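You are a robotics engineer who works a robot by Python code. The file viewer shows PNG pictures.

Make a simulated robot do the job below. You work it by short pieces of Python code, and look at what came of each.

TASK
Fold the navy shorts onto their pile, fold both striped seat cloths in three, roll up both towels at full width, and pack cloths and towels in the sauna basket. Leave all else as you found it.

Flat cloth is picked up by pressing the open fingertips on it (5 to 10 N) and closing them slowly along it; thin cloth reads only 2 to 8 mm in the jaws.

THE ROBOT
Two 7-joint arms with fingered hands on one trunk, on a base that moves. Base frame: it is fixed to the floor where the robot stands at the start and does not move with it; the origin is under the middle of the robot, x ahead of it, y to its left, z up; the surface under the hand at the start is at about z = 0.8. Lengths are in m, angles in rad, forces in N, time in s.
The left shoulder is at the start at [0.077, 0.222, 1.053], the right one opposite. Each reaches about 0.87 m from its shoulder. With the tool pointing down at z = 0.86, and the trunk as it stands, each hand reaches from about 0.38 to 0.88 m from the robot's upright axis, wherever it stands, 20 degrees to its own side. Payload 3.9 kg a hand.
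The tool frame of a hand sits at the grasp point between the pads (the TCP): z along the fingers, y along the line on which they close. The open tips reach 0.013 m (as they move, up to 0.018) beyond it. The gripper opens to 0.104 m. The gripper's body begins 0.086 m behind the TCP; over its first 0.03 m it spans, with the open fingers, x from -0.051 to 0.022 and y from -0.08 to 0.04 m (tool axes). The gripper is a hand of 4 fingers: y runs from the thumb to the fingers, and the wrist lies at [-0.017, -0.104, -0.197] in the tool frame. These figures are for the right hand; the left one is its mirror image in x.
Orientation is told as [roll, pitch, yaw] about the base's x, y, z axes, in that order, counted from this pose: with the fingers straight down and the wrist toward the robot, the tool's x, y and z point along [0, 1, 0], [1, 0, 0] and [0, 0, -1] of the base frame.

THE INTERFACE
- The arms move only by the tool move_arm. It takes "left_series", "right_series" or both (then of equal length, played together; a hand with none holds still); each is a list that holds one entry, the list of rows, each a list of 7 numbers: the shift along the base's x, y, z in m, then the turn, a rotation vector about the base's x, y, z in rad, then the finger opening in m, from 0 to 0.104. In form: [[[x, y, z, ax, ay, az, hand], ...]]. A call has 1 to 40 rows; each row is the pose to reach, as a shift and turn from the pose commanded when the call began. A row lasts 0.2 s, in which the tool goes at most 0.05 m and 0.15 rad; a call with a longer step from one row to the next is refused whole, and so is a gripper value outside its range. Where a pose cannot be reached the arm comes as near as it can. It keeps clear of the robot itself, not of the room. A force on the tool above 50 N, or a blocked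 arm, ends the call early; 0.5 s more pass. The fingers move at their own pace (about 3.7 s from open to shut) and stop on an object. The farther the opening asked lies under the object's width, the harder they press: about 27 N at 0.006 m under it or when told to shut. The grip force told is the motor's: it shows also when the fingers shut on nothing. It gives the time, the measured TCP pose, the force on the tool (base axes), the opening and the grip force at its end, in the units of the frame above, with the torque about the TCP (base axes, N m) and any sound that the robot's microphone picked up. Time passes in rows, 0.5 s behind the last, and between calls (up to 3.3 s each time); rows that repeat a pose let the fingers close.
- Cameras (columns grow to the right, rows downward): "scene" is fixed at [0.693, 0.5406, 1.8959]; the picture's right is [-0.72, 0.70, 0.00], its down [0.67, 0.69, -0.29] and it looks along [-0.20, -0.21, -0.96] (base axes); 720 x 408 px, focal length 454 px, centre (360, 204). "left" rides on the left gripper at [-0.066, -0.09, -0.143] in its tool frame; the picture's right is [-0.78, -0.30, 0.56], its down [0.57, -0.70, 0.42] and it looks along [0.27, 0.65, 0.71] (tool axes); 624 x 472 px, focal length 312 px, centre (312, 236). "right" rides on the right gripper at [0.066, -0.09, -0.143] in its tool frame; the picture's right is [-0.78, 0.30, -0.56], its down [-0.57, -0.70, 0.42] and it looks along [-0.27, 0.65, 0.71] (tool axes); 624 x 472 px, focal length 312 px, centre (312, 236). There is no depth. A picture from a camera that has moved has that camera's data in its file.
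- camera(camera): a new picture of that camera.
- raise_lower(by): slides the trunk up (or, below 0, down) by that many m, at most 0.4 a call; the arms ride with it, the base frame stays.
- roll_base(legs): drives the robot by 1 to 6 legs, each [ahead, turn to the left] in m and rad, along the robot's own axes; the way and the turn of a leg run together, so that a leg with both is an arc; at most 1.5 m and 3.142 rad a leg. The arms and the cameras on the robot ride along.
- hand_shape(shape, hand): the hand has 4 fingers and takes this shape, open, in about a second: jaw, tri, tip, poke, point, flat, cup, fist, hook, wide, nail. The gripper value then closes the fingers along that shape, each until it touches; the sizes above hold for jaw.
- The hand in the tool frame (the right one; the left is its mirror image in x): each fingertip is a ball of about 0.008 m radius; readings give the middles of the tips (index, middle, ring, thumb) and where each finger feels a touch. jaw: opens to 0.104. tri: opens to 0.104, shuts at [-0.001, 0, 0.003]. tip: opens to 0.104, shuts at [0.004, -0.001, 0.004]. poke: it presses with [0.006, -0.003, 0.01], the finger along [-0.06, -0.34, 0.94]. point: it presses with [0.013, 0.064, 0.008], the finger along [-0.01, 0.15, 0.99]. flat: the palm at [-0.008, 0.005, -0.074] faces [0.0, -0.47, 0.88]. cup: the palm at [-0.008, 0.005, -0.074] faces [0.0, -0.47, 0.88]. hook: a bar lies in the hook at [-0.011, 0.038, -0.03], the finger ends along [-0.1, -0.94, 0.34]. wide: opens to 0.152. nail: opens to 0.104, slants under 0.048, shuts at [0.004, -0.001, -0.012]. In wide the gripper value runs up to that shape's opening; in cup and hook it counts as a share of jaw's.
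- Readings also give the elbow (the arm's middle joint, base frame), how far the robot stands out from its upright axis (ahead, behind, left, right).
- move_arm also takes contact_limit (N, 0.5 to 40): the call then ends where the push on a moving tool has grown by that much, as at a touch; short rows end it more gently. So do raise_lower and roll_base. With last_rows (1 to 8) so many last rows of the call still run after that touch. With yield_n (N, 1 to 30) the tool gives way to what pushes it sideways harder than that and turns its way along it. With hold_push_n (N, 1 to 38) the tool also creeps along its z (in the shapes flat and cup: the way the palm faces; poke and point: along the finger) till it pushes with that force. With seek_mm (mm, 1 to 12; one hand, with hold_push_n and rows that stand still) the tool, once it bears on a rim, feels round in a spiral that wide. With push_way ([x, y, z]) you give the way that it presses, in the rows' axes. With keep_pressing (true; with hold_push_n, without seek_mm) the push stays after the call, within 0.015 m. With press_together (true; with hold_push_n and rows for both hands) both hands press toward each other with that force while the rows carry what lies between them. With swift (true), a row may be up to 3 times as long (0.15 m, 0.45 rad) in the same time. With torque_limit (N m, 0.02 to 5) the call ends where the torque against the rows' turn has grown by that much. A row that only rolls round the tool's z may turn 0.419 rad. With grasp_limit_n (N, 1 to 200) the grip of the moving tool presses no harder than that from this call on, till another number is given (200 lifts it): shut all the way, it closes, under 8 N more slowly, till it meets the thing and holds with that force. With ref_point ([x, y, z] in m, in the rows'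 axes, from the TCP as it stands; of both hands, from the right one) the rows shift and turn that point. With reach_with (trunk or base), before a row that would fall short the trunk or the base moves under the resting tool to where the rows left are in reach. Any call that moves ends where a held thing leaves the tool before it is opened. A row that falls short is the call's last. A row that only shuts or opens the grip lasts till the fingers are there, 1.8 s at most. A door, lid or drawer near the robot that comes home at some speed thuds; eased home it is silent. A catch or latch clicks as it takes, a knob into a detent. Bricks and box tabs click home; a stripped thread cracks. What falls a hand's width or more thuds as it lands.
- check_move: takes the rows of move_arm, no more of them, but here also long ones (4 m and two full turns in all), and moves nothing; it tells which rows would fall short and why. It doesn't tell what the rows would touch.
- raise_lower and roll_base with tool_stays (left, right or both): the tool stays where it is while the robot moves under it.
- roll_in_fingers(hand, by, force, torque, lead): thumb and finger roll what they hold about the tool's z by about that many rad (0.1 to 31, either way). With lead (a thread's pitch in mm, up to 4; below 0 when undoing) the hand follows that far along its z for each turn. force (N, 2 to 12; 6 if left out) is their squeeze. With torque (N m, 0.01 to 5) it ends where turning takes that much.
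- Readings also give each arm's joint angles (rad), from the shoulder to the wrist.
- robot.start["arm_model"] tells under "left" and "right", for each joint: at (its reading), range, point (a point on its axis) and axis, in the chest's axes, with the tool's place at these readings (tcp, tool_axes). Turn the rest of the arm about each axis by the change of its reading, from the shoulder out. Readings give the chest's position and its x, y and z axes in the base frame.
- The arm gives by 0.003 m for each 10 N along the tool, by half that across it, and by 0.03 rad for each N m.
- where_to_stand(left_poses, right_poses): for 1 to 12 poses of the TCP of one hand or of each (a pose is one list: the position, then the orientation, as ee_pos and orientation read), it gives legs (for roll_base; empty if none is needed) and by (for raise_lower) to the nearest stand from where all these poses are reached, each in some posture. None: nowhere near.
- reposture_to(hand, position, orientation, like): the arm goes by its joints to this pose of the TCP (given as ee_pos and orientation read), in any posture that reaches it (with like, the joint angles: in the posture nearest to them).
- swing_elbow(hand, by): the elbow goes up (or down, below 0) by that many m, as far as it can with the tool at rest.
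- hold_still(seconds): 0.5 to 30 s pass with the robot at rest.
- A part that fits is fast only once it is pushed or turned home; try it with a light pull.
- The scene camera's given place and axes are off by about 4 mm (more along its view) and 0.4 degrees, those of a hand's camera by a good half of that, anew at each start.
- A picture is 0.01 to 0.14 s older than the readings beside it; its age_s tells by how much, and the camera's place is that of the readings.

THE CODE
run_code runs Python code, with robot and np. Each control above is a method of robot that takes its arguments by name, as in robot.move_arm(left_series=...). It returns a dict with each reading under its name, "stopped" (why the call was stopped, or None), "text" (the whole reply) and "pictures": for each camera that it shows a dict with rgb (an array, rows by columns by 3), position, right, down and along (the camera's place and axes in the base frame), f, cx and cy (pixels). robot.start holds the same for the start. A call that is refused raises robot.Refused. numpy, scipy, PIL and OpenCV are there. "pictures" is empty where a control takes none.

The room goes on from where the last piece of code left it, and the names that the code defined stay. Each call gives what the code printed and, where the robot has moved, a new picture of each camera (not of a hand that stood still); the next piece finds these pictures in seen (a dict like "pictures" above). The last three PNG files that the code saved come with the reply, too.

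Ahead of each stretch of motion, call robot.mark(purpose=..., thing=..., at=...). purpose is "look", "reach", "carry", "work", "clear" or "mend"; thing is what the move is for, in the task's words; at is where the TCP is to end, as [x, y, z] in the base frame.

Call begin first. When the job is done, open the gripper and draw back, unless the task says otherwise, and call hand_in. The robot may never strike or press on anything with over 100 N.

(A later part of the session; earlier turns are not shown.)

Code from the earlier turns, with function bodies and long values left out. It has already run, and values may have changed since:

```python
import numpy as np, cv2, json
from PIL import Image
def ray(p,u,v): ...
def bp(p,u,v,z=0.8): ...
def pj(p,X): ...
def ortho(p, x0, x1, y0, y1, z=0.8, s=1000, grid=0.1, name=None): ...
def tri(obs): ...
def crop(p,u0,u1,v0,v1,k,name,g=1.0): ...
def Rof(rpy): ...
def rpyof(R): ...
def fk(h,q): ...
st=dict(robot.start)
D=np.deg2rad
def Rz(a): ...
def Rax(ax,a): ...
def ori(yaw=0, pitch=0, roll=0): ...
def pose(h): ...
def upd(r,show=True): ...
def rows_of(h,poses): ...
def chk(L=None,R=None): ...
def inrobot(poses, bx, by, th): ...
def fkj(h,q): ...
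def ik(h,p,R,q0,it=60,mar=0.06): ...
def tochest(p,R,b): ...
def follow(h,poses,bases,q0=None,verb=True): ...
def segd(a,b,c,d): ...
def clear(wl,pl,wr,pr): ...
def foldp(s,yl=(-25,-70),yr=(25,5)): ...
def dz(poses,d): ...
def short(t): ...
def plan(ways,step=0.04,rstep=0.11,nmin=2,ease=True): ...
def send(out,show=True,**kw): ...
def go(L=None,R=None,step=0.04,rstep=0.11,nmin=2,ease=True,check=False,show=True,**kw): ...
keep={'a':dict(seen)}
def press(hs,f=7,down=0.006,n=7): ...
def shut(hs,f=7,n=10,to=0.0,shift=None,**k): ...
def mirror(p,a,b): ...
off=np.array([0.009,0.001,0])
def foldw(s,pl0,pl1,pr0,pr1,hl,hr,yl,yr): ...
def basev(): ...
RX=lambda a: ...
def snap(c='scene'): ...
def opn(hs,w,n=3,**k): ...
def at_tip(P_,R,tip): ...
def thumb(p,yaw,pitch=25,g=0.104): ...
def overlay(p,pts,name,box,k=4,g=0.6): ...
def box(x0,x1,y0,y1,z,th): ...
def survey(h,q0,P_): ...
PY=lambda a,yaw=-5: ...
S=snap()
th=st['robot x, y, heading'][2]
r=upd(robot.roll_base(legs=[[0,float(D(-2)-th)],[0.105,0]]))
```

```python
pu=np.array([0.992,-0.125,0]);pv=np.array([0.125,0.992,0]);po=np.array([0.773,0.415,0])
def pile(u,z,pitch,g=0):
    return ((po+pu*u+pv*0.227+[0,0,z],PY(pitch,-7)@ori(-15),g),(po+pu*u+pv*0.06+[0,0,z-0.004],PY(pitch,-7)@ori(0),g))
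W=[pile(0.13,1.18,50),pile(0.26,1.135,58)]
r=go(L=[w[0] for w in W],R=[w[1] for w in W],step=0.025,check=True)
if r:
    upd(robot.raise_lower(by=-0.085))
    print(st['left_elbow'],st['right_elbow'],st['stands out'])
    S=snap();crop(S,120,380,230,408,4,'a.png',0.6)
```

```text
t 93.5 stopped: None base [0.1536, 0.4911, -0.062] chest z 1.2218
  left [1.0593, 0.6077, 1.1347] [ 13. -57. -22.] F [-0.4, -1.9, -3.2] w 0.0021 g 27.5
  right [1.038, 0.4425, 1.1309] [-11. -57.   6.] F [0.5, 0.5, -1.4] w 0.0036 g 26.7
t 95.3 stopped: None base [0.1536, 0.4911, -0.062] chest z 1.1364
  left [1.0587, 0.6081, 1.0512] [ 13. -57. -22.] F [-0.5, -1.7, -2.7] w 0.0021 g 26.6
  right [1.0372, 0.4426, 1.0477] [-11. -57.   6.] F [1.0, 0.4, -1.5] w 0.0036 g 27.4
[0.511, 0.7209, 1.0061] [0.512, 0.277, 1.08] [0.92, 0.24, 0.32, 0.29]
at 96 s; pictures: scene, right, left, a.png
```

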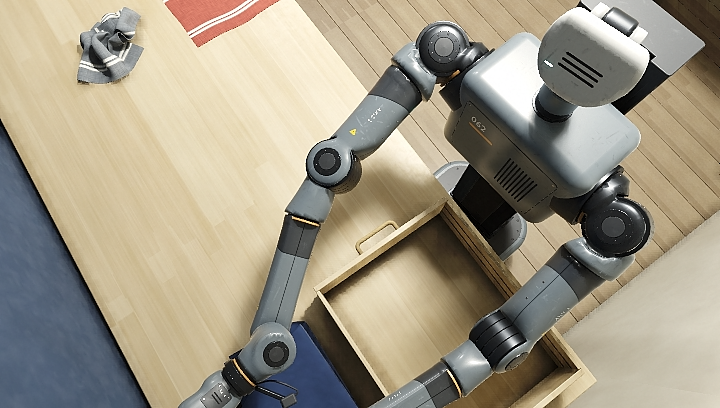

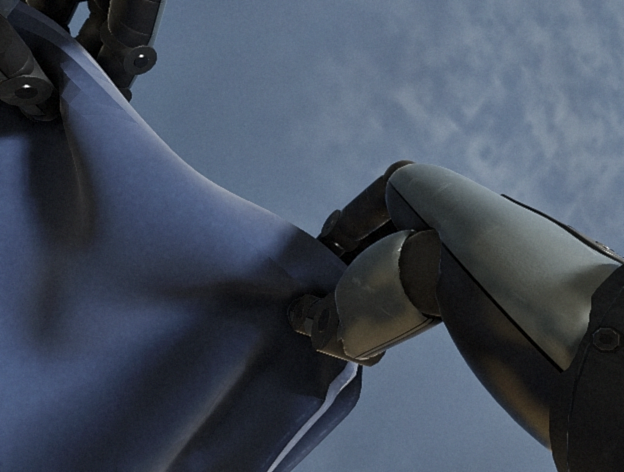

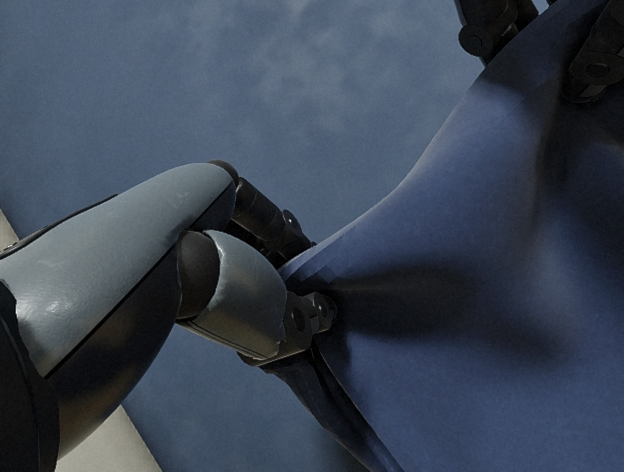

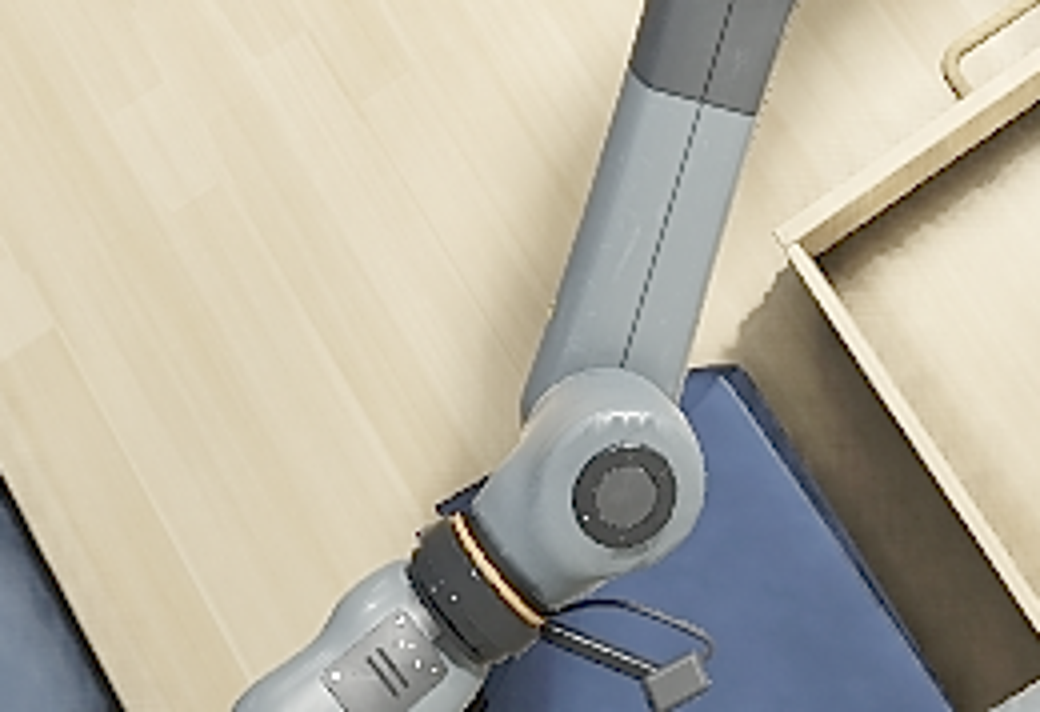

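```python
robot.mark(purpose='carry',thing='navy shorts',at=list(pile(0.055,0.885,22)[0][0]))
upd(robot.swing_elbow(hand='left',by=0.1),False);print(st['left_elbow'])
W=[pile(0.25,1.025,54),pile(0.215,0.992,45),pile(0.165,0.955,36)]
r=go(L=[w[0] for w in W],R=[w[1] for w in W],step=0.02,check=True)
print(st['left_elbow'],st['right_elbow'],st['stands out'])
S=snap();crop(S,120,380,230,408,4,'a.png',0.6)
```

```text
[0.5081, 0.5889, 1.0599]
t 105.7 stopped: None base [0.1536, 0.4911, -0.062] chest z 1.1369
  left [0.9659, 0.6189, 0.9543] [  6. -35. -17.] F [-0.2, -1.3, -2.0] w 0.0021 g 27.4
  right [0.9451, 0.4529, 0.9512] [ -5. -36.   2.] F [0.4, 0.3, -0.7] w 0.0034 g 27.1
[0.4622, 0.7849, 0.9549] [0.49, 0.2119, 1.0341] [0.83, 0.24, 0.38, 0.33]
at 106 s; pictures: scene, right, left, a.png
```

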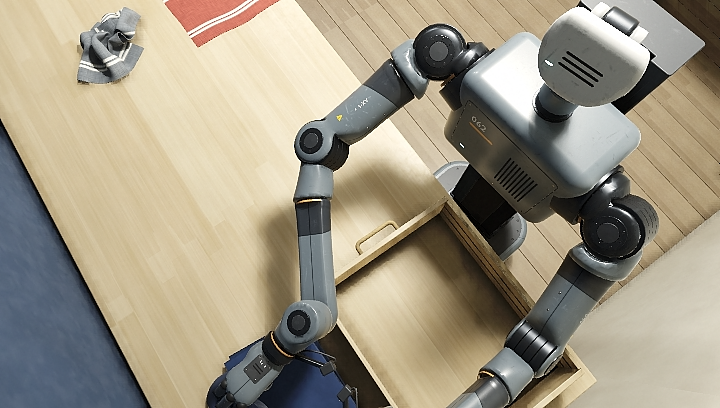

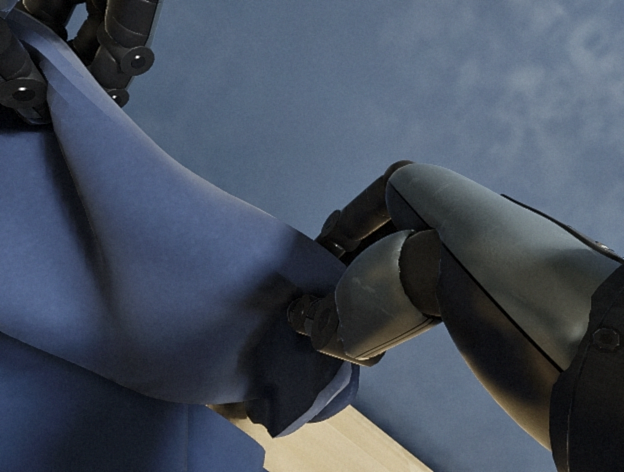

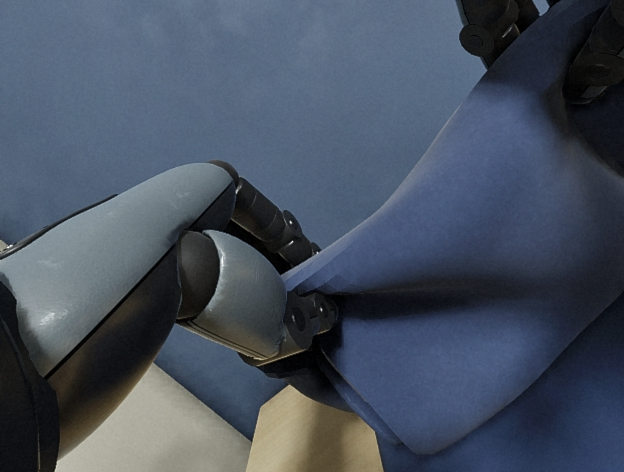

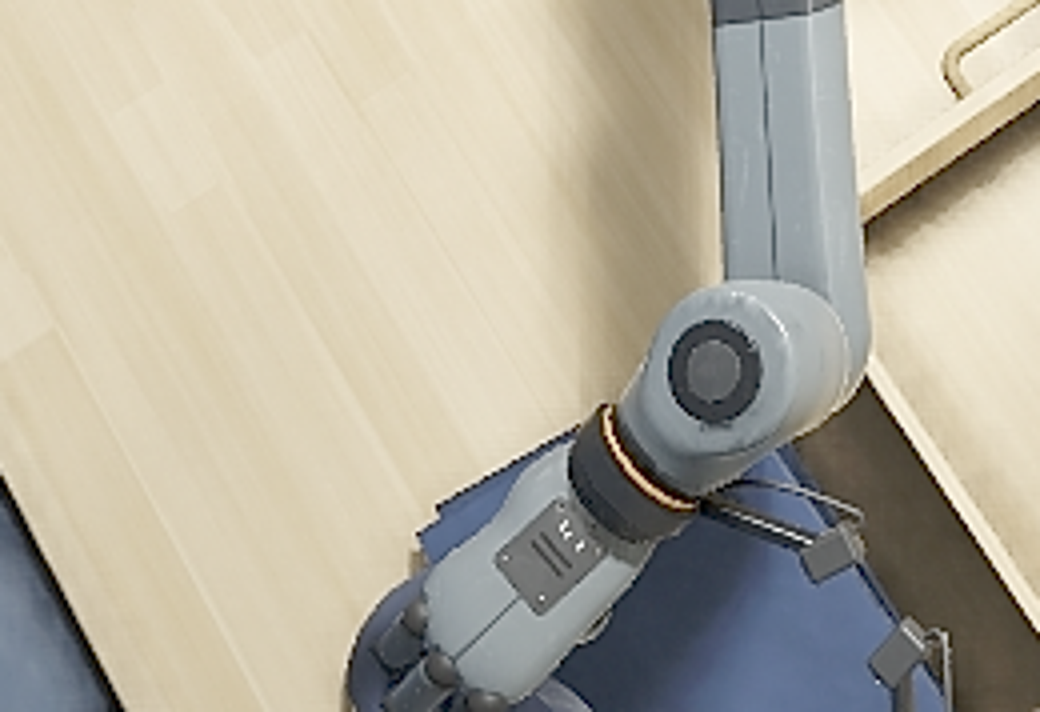

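```python
upd(robot.raise_lower(by=0.13,tool_stays='both'));print(st['left_elbow'],st['right_elbow'])
W=[pile(0.11,0.918,29),pile(0.07,0.893,24)]
if st['left_elbow'][2]>1.0:
    r=go(L=[w[0] for w in W],R=[w[1] for w in W],step=0.02,check=True)
print(st['left_elbow'],st['right_elbow'],st['stands out'])
S=snap();crop(S,160,420,230,408,4,'a.png',0.6)
```

```text
t 108.5 stopped: None base [0.1536, 0.4911, -0.062] chest z 1.2659
  left [0.966, 0.6184, 0.9544] [  6. -36. -17.] F [-0.4, -1.2, -2.0] w 0.0021 g 27.0
  right [0.9449, 0.4533, 0.9509] [ -5. -36.   2.] F [0.1, 0.1, -0.9] w 0.0034 g 26.8
[0.445, 0.7762, 1.063] [0.473, 0.2461, 1.1209]
t 111.0 stopped: None base [0.1536, 0.4911, -0.062] chest z 1.2668
  left [0.8709, 0.6319, 0.8923] [  4. -23. -16.] F [0.1, -1.0, -1.4] w 0.0019 g 26.9
  right [0.8499, 0.4662, 0.8886] [ -3. -24.   1.] F [1.1, 0.3, -1.0] w 0.0025 g 26.6
[0.3677, 0.7611, 1.0089] [0.4409, 0.2088, 1.087] [0.74, 0.24, 0.34, 0.34]
at 111 s; pictures: scene, right, left, a.png
```

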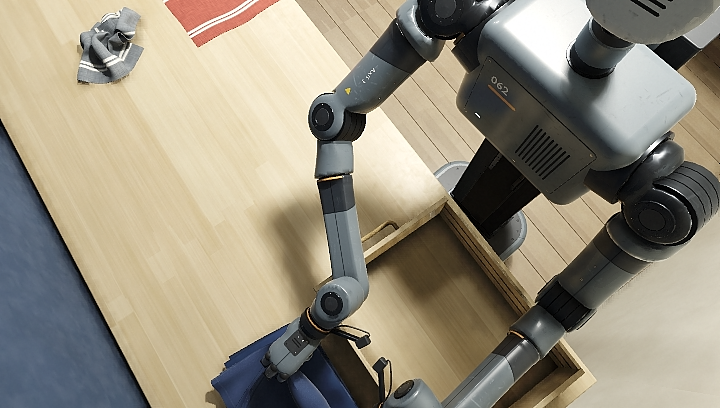

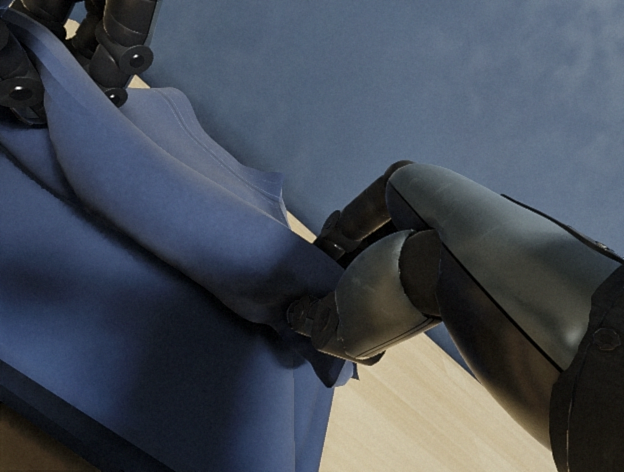

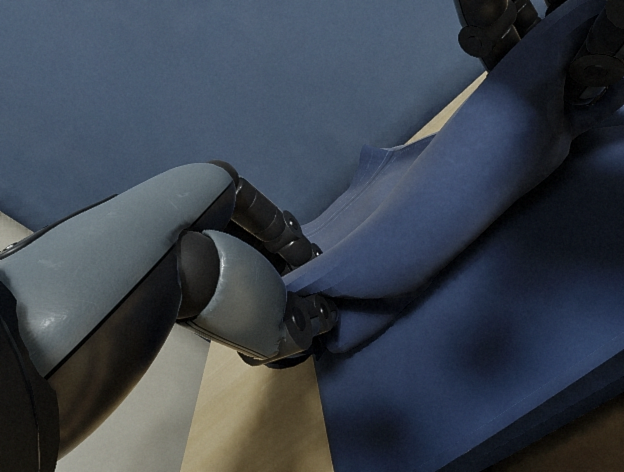

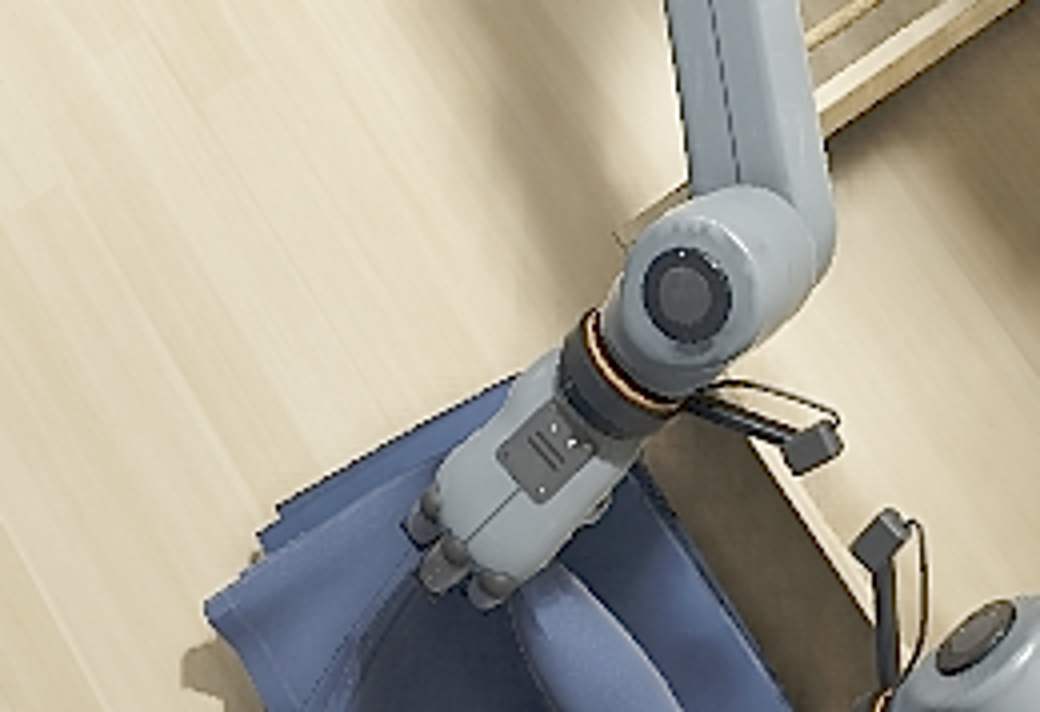

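```python
S,Rr,Ll=seen['scene'],seen['right'],seen['left']
def uv(p): p=np.array(p)-po;return np.round([p@pu,p@pv,p[2]],3)
print('hem corner',uv(bp(S,211,381,0.835)+off))
t=tri([(Rr,283,173),(Ll,362,146)]);print('waist corner',t,uv(t[0]))
print('waist left',uv(bp(Rr,170,88,0.85)),'pile near edge',uv(bp(Rr,0,360,0.83)),uv(bp(Rr,170,465,0.83)),uv(bp(Ll,470,452,0.83)),uv(bp(Ll,620,352,0.83)))
print('pile left edge',uv(bp(Ll,333,470,0.83)),uv(bp(Ll,315,360,0.83)),'shorts left',uv(bp(Ll,328,352,0.84)))
crop(Rr,0,420,0,472,2,'a.png',0.55);crop(Ll,200,624,0,472,2,'b.png',0.55)
```

```text
hem corner [ 0.226 -0.01   0.835]
waist corner (array([1.0859, 0.4989, 0.8641]), [array([ 2.5, -3.5]), array([3.1, 2.9])]) [0.3   0.122 0.864]
waist left [0.278 0.273 0.85 ] pile near edge [-0.006  0.148  0.83 ] [-0.006  0.073  0.83 ] [-0.003  0.21   0.83 ] [-0.003  0.138  0.83 ]
pile left edge [0.025 0.281 0.83 ] [0.104 0.279 0.83 ] shorts left [0.09 0.26 0.84]
at 111 s; pictures: a.png, b.png
```

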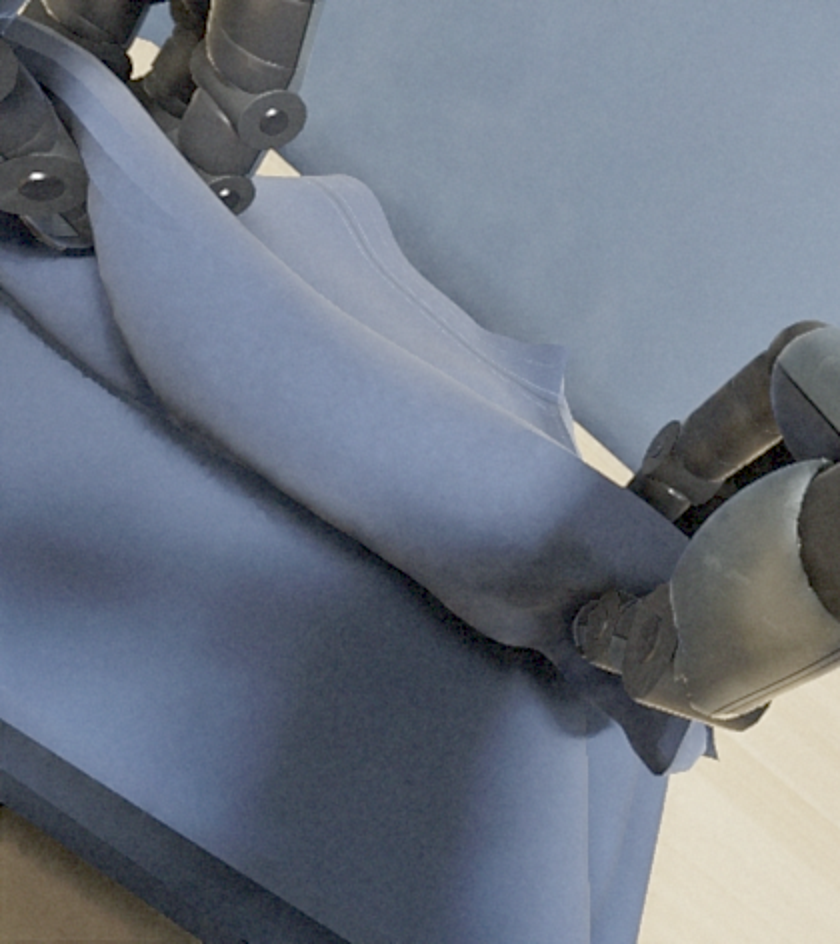

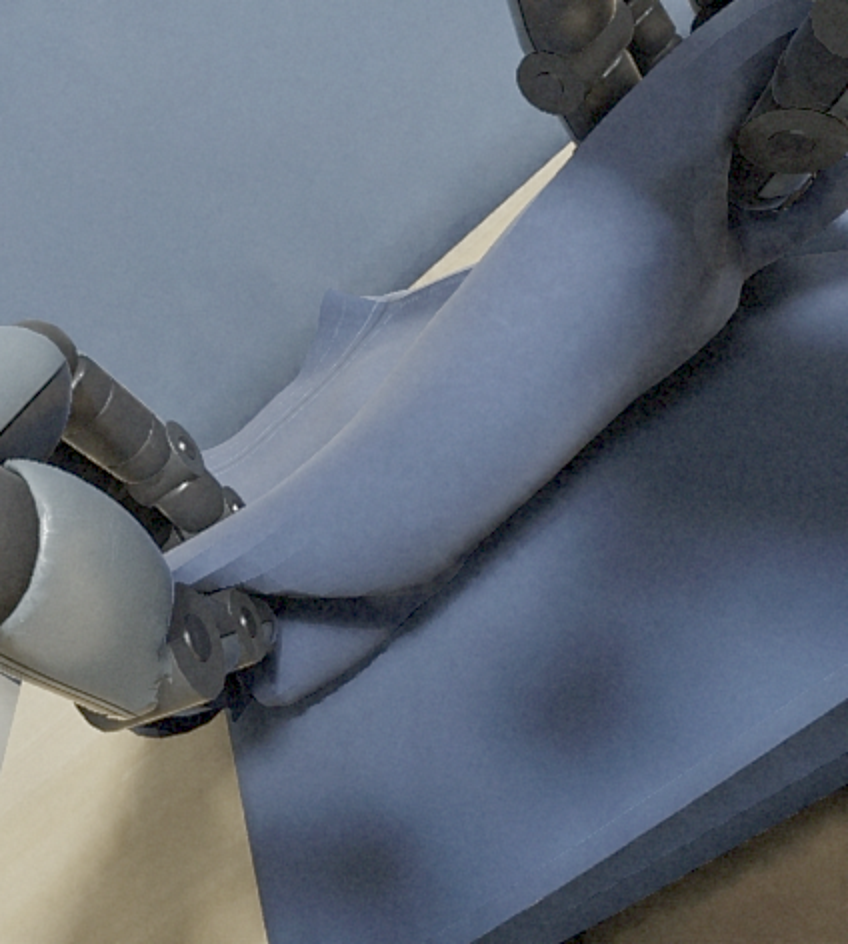

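```python
W=[pile(0.033,0.883,27)]
r=go(L=[w[0] for w in W],R=[w[1] for w in W],step=0.015,check=True)
robot.mark(purpose='clear',thing='navy shorts',at=list(pile(0.0,1.02,10)[0][0]))
opn(['left','right'],0.045)
W=[pile(0.018,0.925,25,0.05),pile(0.0,1.02,10,0.06)]
r=go(L=[w[0] for w in W],R=[w[1] for w in W],step=0.03,check=True)
print(st['left_elbow'],st['right_elbow'],st['stands out'])
S=snap();crop(S,160,420,230,408,4,'a.png',0.6)
```

```text
t 112.2 stopped: None base [0.1536, 0.4911, -0.062] chest z 1.2672
  left [0.8338, 0.6359, 0.8836] [  4. -27. -16.] F [0.3, -1.0, -1.4] w 0.0019 g 27.1
  right [0.8134, 0.4697, 0.8788] [ -4. -27.   1.] F [1.4, -0.1, -0.9] w 0.0025 g 27.1
t 115.6 stopped: None base [0.1536, 0.4911, -0.062] chest z 1.2666
  left [0.8015, 0.6407, 1.0182] [  1. -10. -15.] F [-0.1, -0.2, -0.5] w 0.0586 g 0.0
  right [0.7803, 0.4747, 1.0155] [ -1. -10.   0.] F [0.5, -0.1, -0.1] w 0.0586 g 0.0
[0.3851, 0.766, 1.018] [0.4528, 0.1791, 1.116] [0.7, 0.24, 0.34, 0.36]
at 116 s; pictures: scene, right, left, a.png
```

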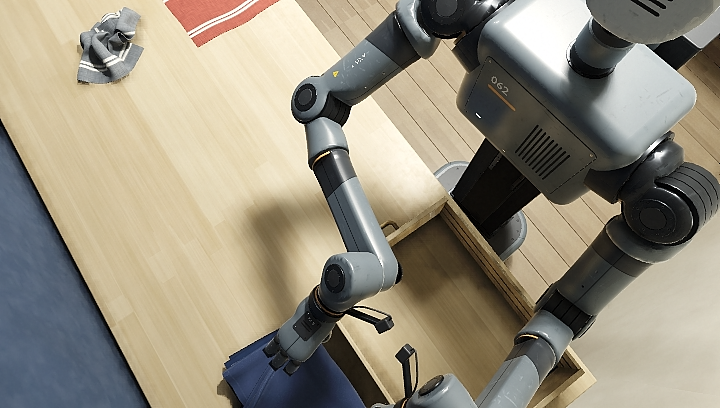

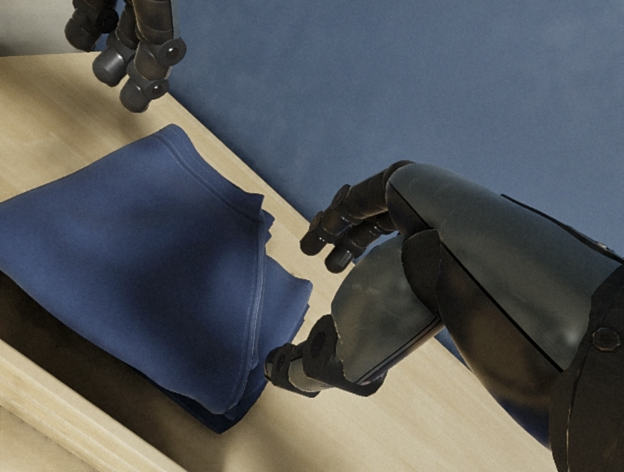

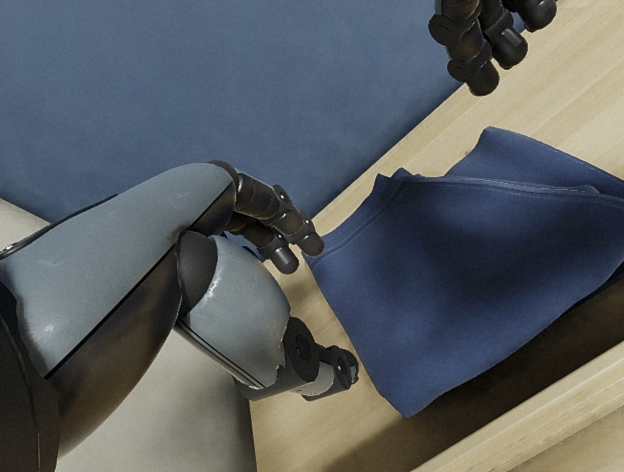

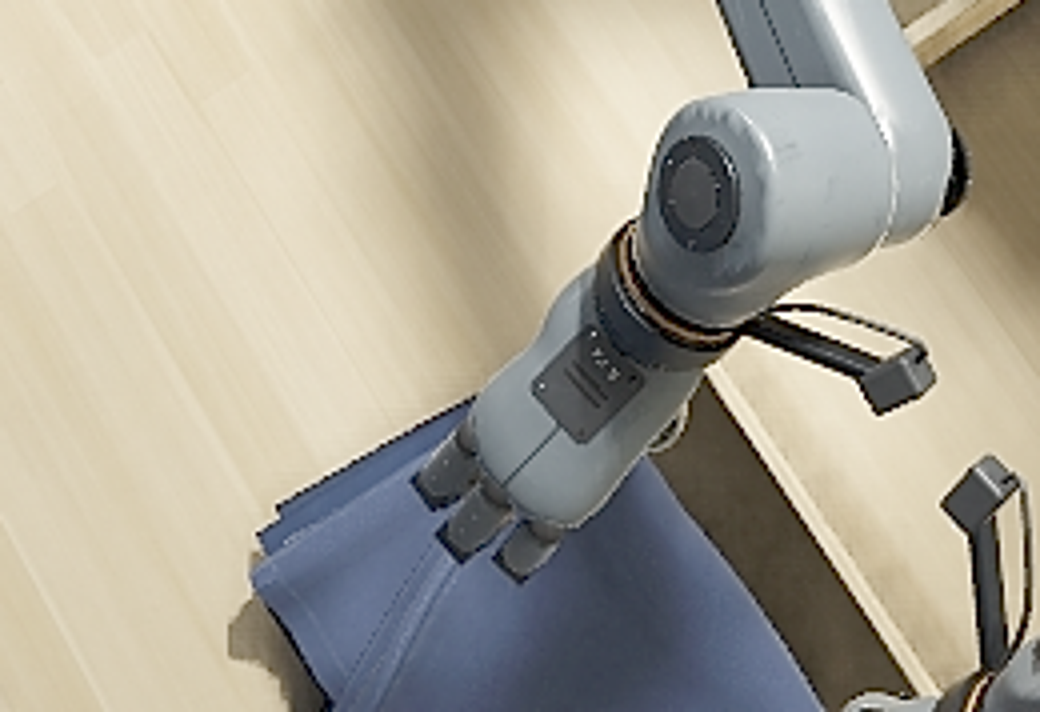

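```python
S,Rr,Ll=seen['scene'],seen['right'],seen['left']
keep['pile']=dict(seen)
a=ortho(Rr,0.68,1.15,0.3,0.8,z=0.85,s=1300,grid=0.05);b_=ortho(Ll,0.68,1.15,0.3,0.8,z=0.85,s=1300,grid=0.05)
out=[po+pu*u+pv*v for u,v in[(0,0),(0,0.285),(0.26,0.285),(0.26,0.08),(0.2,-0.02),(0,0)]]
for im in(a,b_):
    q=[(int((0.8-p[1])*1300),int((1.15-p[0])*1300)) for p in out]
    for i in range(len(q)-1):cv2.line(im,q[i],q[i+1],(255,255,0),1)
Image.fromarray(np.hstack([a,b_])).save('a.png')
print(tri([(Rr,263,195),(Ll,378,174)]),tri([(Rr,310,283),(Ll,489,126)]))
```

```text
(array([1.0468, 0.5053, 0.8584]), [array([ 1.8, -2.5]), array([2.3, 2.1])]) (array([0.9492, 0.3922, 0.8616]), [array([ 1.8, -2.6]), array([2.8, 2.2])])
at 116 s; pictures: a.png
```

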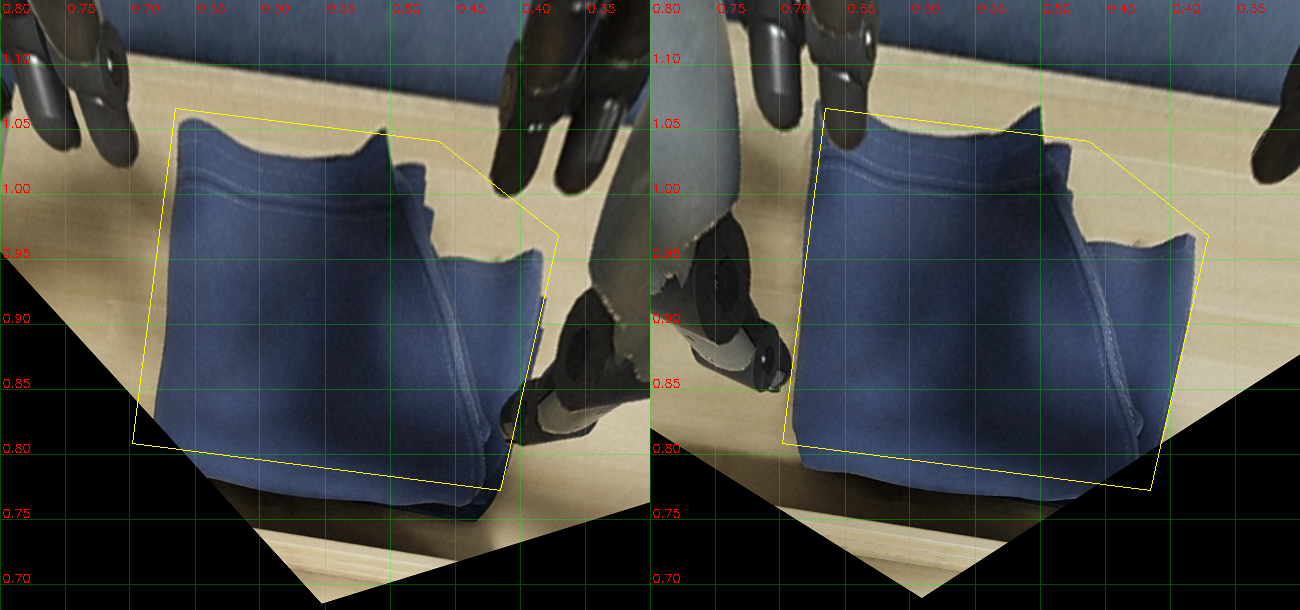

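```python
et=np.array([0.156,0.988,0]);en=np.array([0.988,-0.156,0]);TY=-9.0
def T(a,i,z=0.0): return et*a+en*i+[0,0,z]
def ai(p): p=np.array(p,float);return np.round([p[:2]@et[:2],p[:2]@en[:2]]+list(p[2:3]),3)
robot.mark(purpose='reach',thing='red striped seat cloth',at=[0.46,-0.35,0.83])
r=upd(robot.roll_base(legs=[[-0.25,-1.1],[0.38,0]]))
print(ai(st['robot x, y, heading'][:2]),np.rad2deg(st['robot x, y, heading'][2])-TY)
```

```text
t 121.3 stopped: None base [0.1186, 0.2674, -1.158] chest z 1.2666
  left [0.5433, -0.2397, 1.0174] [  1. -10. -78.] F [-0.5, 0.0, -0.2] w 0.0586 g 0.0
  right [0.3855, -0.2955, 1.0146] [ -1. -10. -63.] F [0.2, -0.5, -0.3] w 0.0586 g 0.1
[0.283 0.075] -57.348512676149326
at 121 s; pictures: scene, right, left
```

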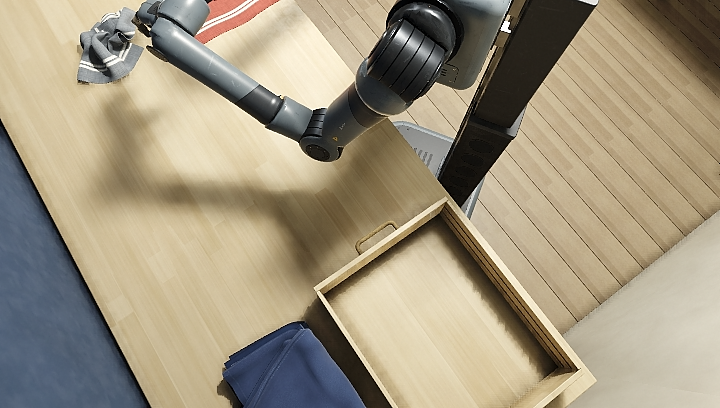

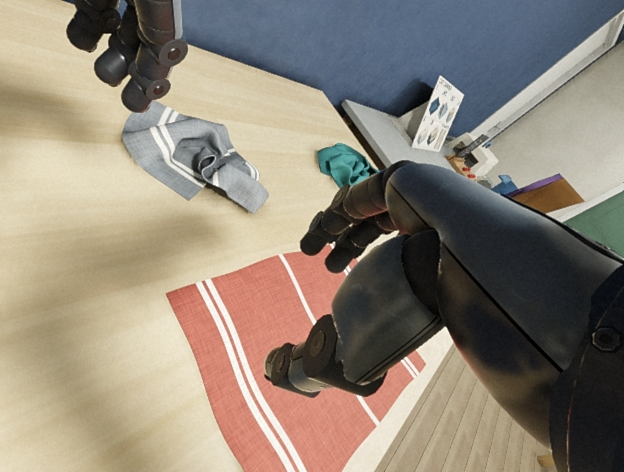

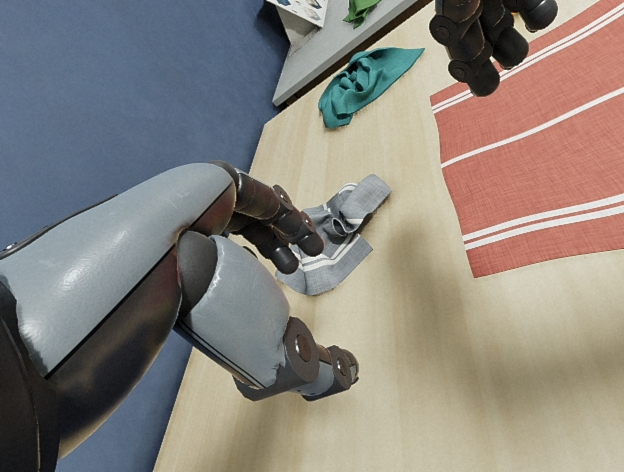

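```python
S,Rr,Ll=seen['scene'],seen['right'],seen['left'];keep['d']=dict(seen)
print(tri([(Rr,166,293),(Ll,474,278)]),bp(Rr,166,293,0.802),bp(Ll,474,278,0.802),bp(S,198.5,47,0.802)+off)
print(bp(keep['c']['left'],437,280,0.802),bp(keep['c']['left'],204,434,0.802),bp(keep['b']['left'],567,114,0.802),bp(keep['b']['left'],324,156,0.802))
a=ortho(Rr,0.1,0.85,-1.1,-0.2,z=0.802,s=800,grid=0.05);b_=ortho(Ll,0.1,0.85,-1.1,-0.2,z=0.802,s=800,grid=0.05)
Image.fromarray(np.hstack([a,b_])).save('a.png')
```

```text
(array([ 0.4832, -0.3563,  0.7739]), [array([ 1.3, -1.6]), array([1.4, 1.4])]) [ 0.47555961 -0.33911296  0.802     ] [ 0.48142528 -0.34232476  0.802     ] [ 0.47969677 -0.3408658   0.802     ]
[ 0.20458447 -0.29776806  0.802     ] [ 0.48906451 -0.34202516  0.802     ] [ 0.20326105 -0.29700472  0.802     ] [ 0.48622676 -0.34223708  0.802     ]
at 121 s; pictures: a.png
```

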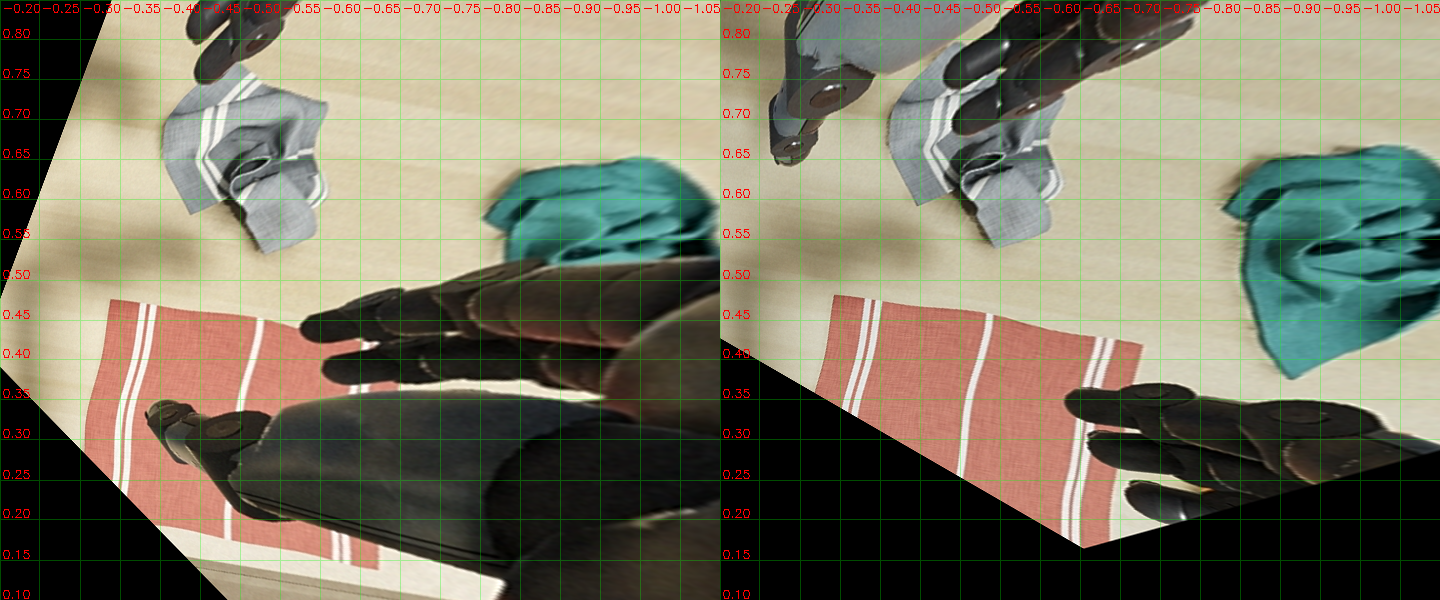

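```python
robot.mark(purpose='reach',thing='red striped seat cloth',at=[0.456,-0.363,0.815])
upd(robot.raise_lower(by=-0.1),False)
r=go(L=[([0.46,-0.355,0.87],ori(-97),0.03),([0.456,-0.363,0.829],ori(-99),0.03)],
     R=[([0.225,-0.324,0.87],ori(-94),0.03),([0.22,-0.326,0.826],ori(-96),0.03)],check=True)
print(st['left_fingertips'],st['right_fingertips'],st['left_elbow'],st['right_elbow'])
```

```text
t 125.2 stopped: None base [0.1185, 0.2674, -1.158] chest z 1.1665
  left [0.4552, -0.3622, 0.8286] [ -0.   0. -99.] F [-0.3, 0.2, 0.1] w 0.0281 g 0.1
  right [0.2201, -0.3258, 0.8246] [ -0.   0. -96.] F [0.3, -0.3, 0.1] w 0.0292 g 0.0
[[-0.0092, 0.0219, 0.0032], [0.0116, 0.0217, 0.0039], [0.0307, 0.0228, -0.0009], [-0.0001, -0.0239, 0.0034]] [[0.0092, 0.0216, 0.0039], [-0.0102, 0.0235, 0.0037], [-0.0328, 0.0229, 0.0005], [0.0, -0.0231, 0.0031]] [0.469, 0.0809, 0.9949] [-0.1102, -0.1021, 0.977]
at 125 s; pictures: scene, right, left
```

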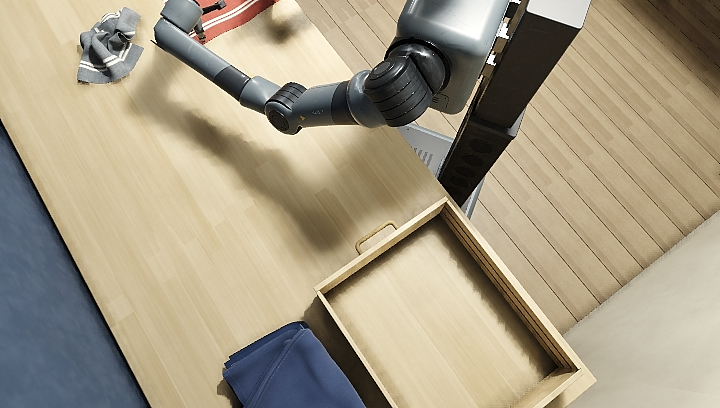

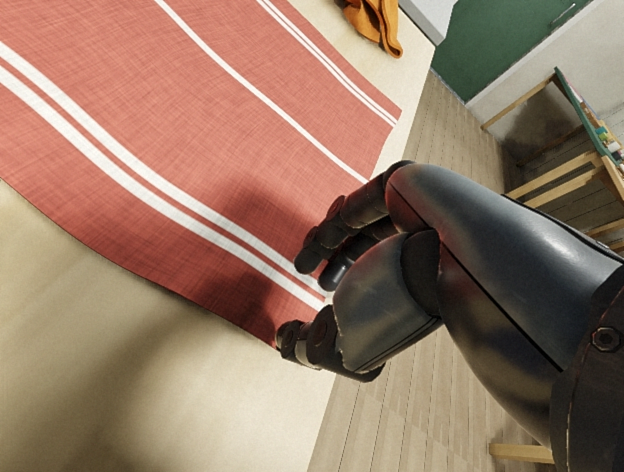

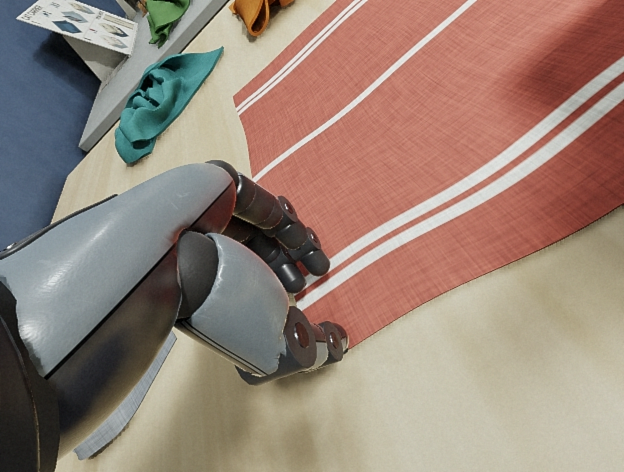

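```python
press(['left','right'],f=7,down=0.007,n=7)
shut(['left','right'],f=7,n=4)
robot.mark(purpose='carry',thing='red striped seat cloth',at=[0.45,-0.38,0.88])
pl,pr=pose('left')[0],pose('right')[0]
r=go(L=[(pl+[-0.003,-0.012,0.06],None,0)],R=[(pr+[0,-0.012,0.064],None,0)],step=0.02)
```

```text
t 127.1 stopped: None base [0.1185, 0.2674, -1.158] chest z 1.1667
  left [0.4555, -0.3627, 0.817] [ -0.  -1. -99.] F [0.3, 0.4, 6.3] w 0.0315 g 0.1
  right [0.2199, -0.3258, 0.8101] [  0.  -0. -96.] F [-0.1, -0.8, 6.5] w 0.0288 g 0.0
t 129.5 stopped: None base [0.1185, 0.2674, -1.158] chest z 1.1667
  left [0.4547, -0.3631, 0.8165] [ -0.  -1. -99.] F [0.2, -0.9, 7.3] w 0.0055 g 27.4
  right [0.2203, -0.3261, 0.8092] [  0.  -0. -96.] F [0.0, -1.1, 8.5] w 0.0069 g 26.6
t 130.8 stopped: None base [0.1185, 0.2675, -1.158] chest z 1.167
  left [0.4528, -0.3737, 0.871] [  0.   0. -99.] F [-0.3, 0.1, 0.0] w 0.0046 g 27.1
  right [0.2202, -0.3377, 0.8689] [ -0.   0. -96.] F [0.4, -0.5, -0.4] w 0.0023 g 27.6
at 131 s; pictures: scene, right, left
```

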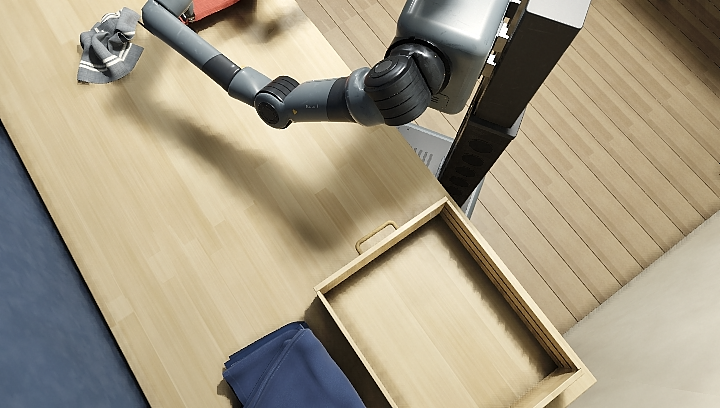

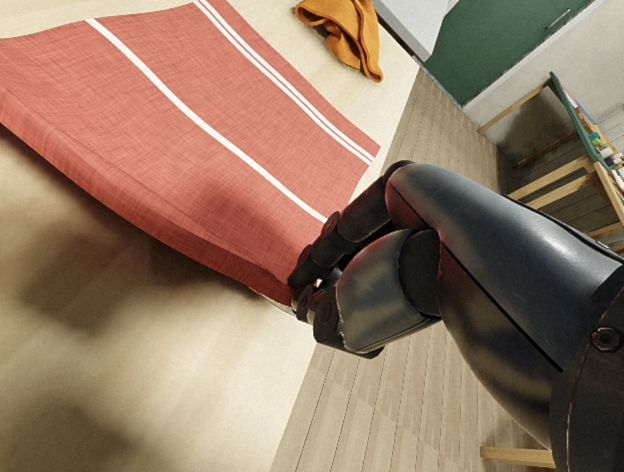

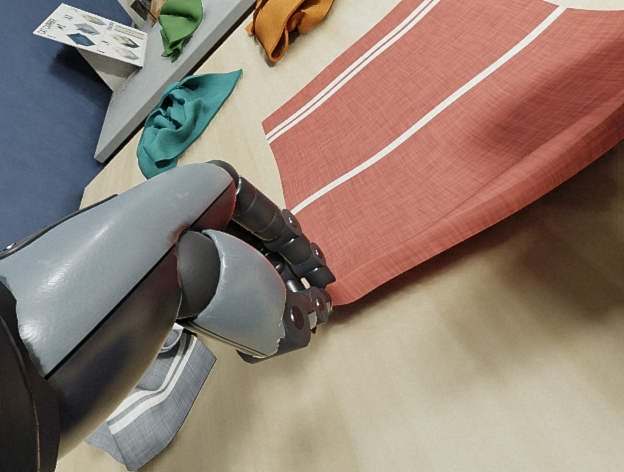

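```python
def pair(c,psi,pitch,half,g=0,toe=0,dzr=-0.005,roll=0):
    c=np.array(c,float);s=np.array([-np.sin(D(psi)),np.cos(D(psi)),0])
    M=PY(pitch,psi)
    return ((c+s*half,M@ori(psi-toe,0,roll),g),(c-s*half+[0,0,dzr],M@ori(psi+toe,0,-roll),g))
def go2(W,**k): return go(L=[w[0] for w in W],R=[w[1] for w in W],**k)
def ahead(d,z,side=0):
    x,y,t=st['robot x, y, heading'];return np.array([x+d*np.cos(t)-side*np.sin(t),y+d*np.sin(t)+side*np.cos(t),z])
hd=lambda:np.rad2deg(st['robot x, y, heading'][2])
half=0.1165
robot.mark(purpose='carry',thing='red striped seat cloth',at=list(T(0.378,0.875,1.16)))
r=go2([pair([0.335,-0.39,1.02],-92,18,half),pair(ahead(0.72,1.18),hd(),48,half)],check=True)
if r:
    upd(robot.roll_base(legs=[[0,float(D(TY-hd()))]]))
    print(ai(st['robot x, y, heading'][:2]),hd(),st['left_elbow'],st['right_elbow'])
```

```text
t 136.0 stopped: None base [0.1185, 0.2674, -1.158] chest z 1.166
  left [0.5134, -0.346, 1.1794] [ -0. -48. -66.] F [-1.7, -0.5, -1.9] w 0.0044 g 26.9
  right [0.3005, -0.4397, 1.1745] [  0. -48. -67.] F [0.9, 0.2, -0.5] w 0.0013 g 27.0
t 139.5 stopped: None base [0.1182, 0.2668, -0.155] chest z 1.1662
  left [0.8511, 0.2742, 1.1793] [ -0. -48.  -9.] F [-0.5, -1.6, -1.8] w 0.0042 g 26.8
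  right [0.8152, 0.044, 1.1745] [  0. -48.  -9.] F [0.5, 1.0, -0.3] w 0.0008 g 26.6
[0.282 0.075] -8.88084582452776 [0.4439, 0.578, 1.3688] [0.3659, -0.1539, 1.083]
at 140 s; pictures: scene, right, left
```

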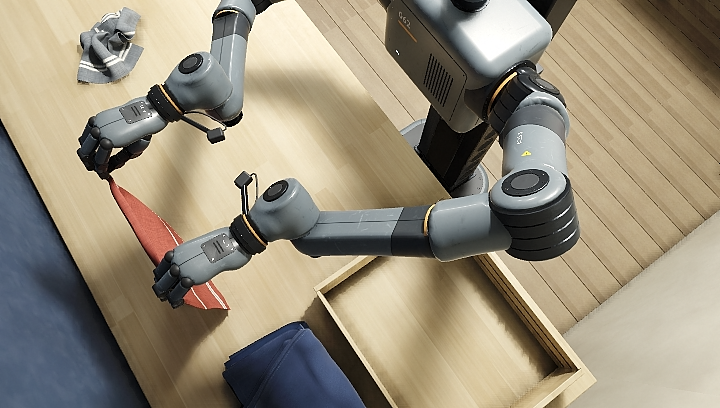

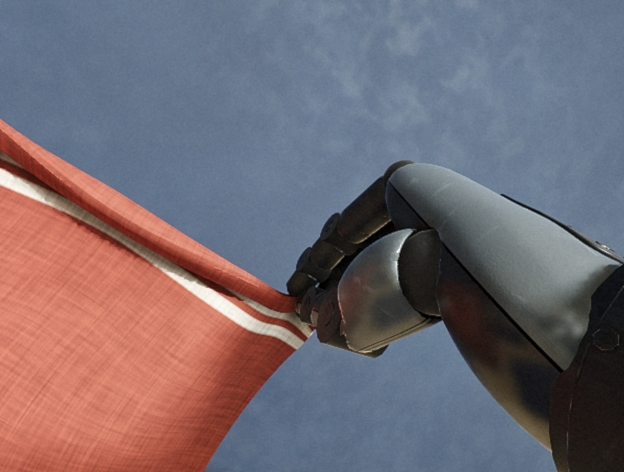

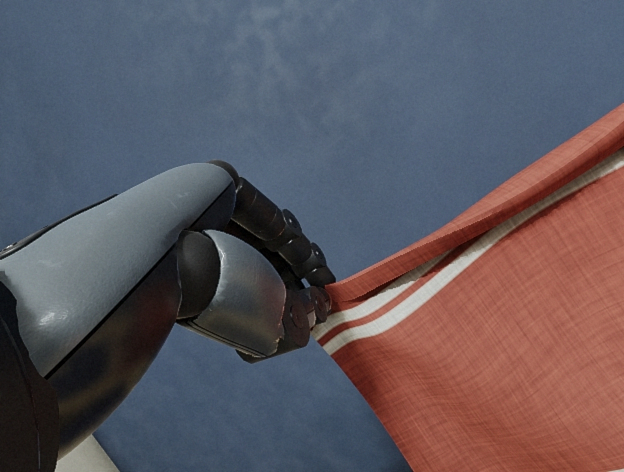

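```python
half=0.115;A0=0.26
robot.mark(purpose='carry',thing='red striped seat cloth',at=list(T(A0+half,0.61,0.9)))
r=go2([pair(T(A0,0.868,1.165),TY,48,half),pair(T(A0,0.865,1.125),TY,42,half),pair(T(A0,0.80,1.07),TY,28,half),pair(T(A0,0.70,0.975),TY,5,half),pair(T(A0,0.625,0.905),TY,-10,half)],step=0.025,check=True)
print(st['left_elbow'],st['right_elbow'])
def orthoT(p,i0,i1,a0,a1,z=0.802,s=1000,grid=0.05,name=None,bias=None):
    M=Rz(-D(TY));q=dict(p)
    if bias is None:bias=off if p['f']>400 else np.zeros(3)
    q['position']=M@(np.array(p['position'])+bias)
    for k in('right','down','along'):q[k]=M@np.array(p[k])
    return ortho(q,i0,i1,a0,a1,z,s,grid,name)
S=snap();orthoT(S,0.45,1.0,-0.05,0.55,s=1500,name='o.png');
```

```text
t 144.9 stopped: None base [0.1182, 0.2668, -0.155] chest z 1.1663
  left [0.6752, 0.2722, 0.9048] [-0. 10. -9.] F [0.1, 0.1, 0.4] w 0.0042 g 27.1
  right [0.6395, 0.045, 0.8997] [-0. 10. -9.] F [0.7, 0.3, -0.2] w 0.0006 g 27.0
[0.487, 0.5671, 1.31] [0.305, -0.1828, 1.045]
at 145 s; pictures: scene, right, left, o.png
```

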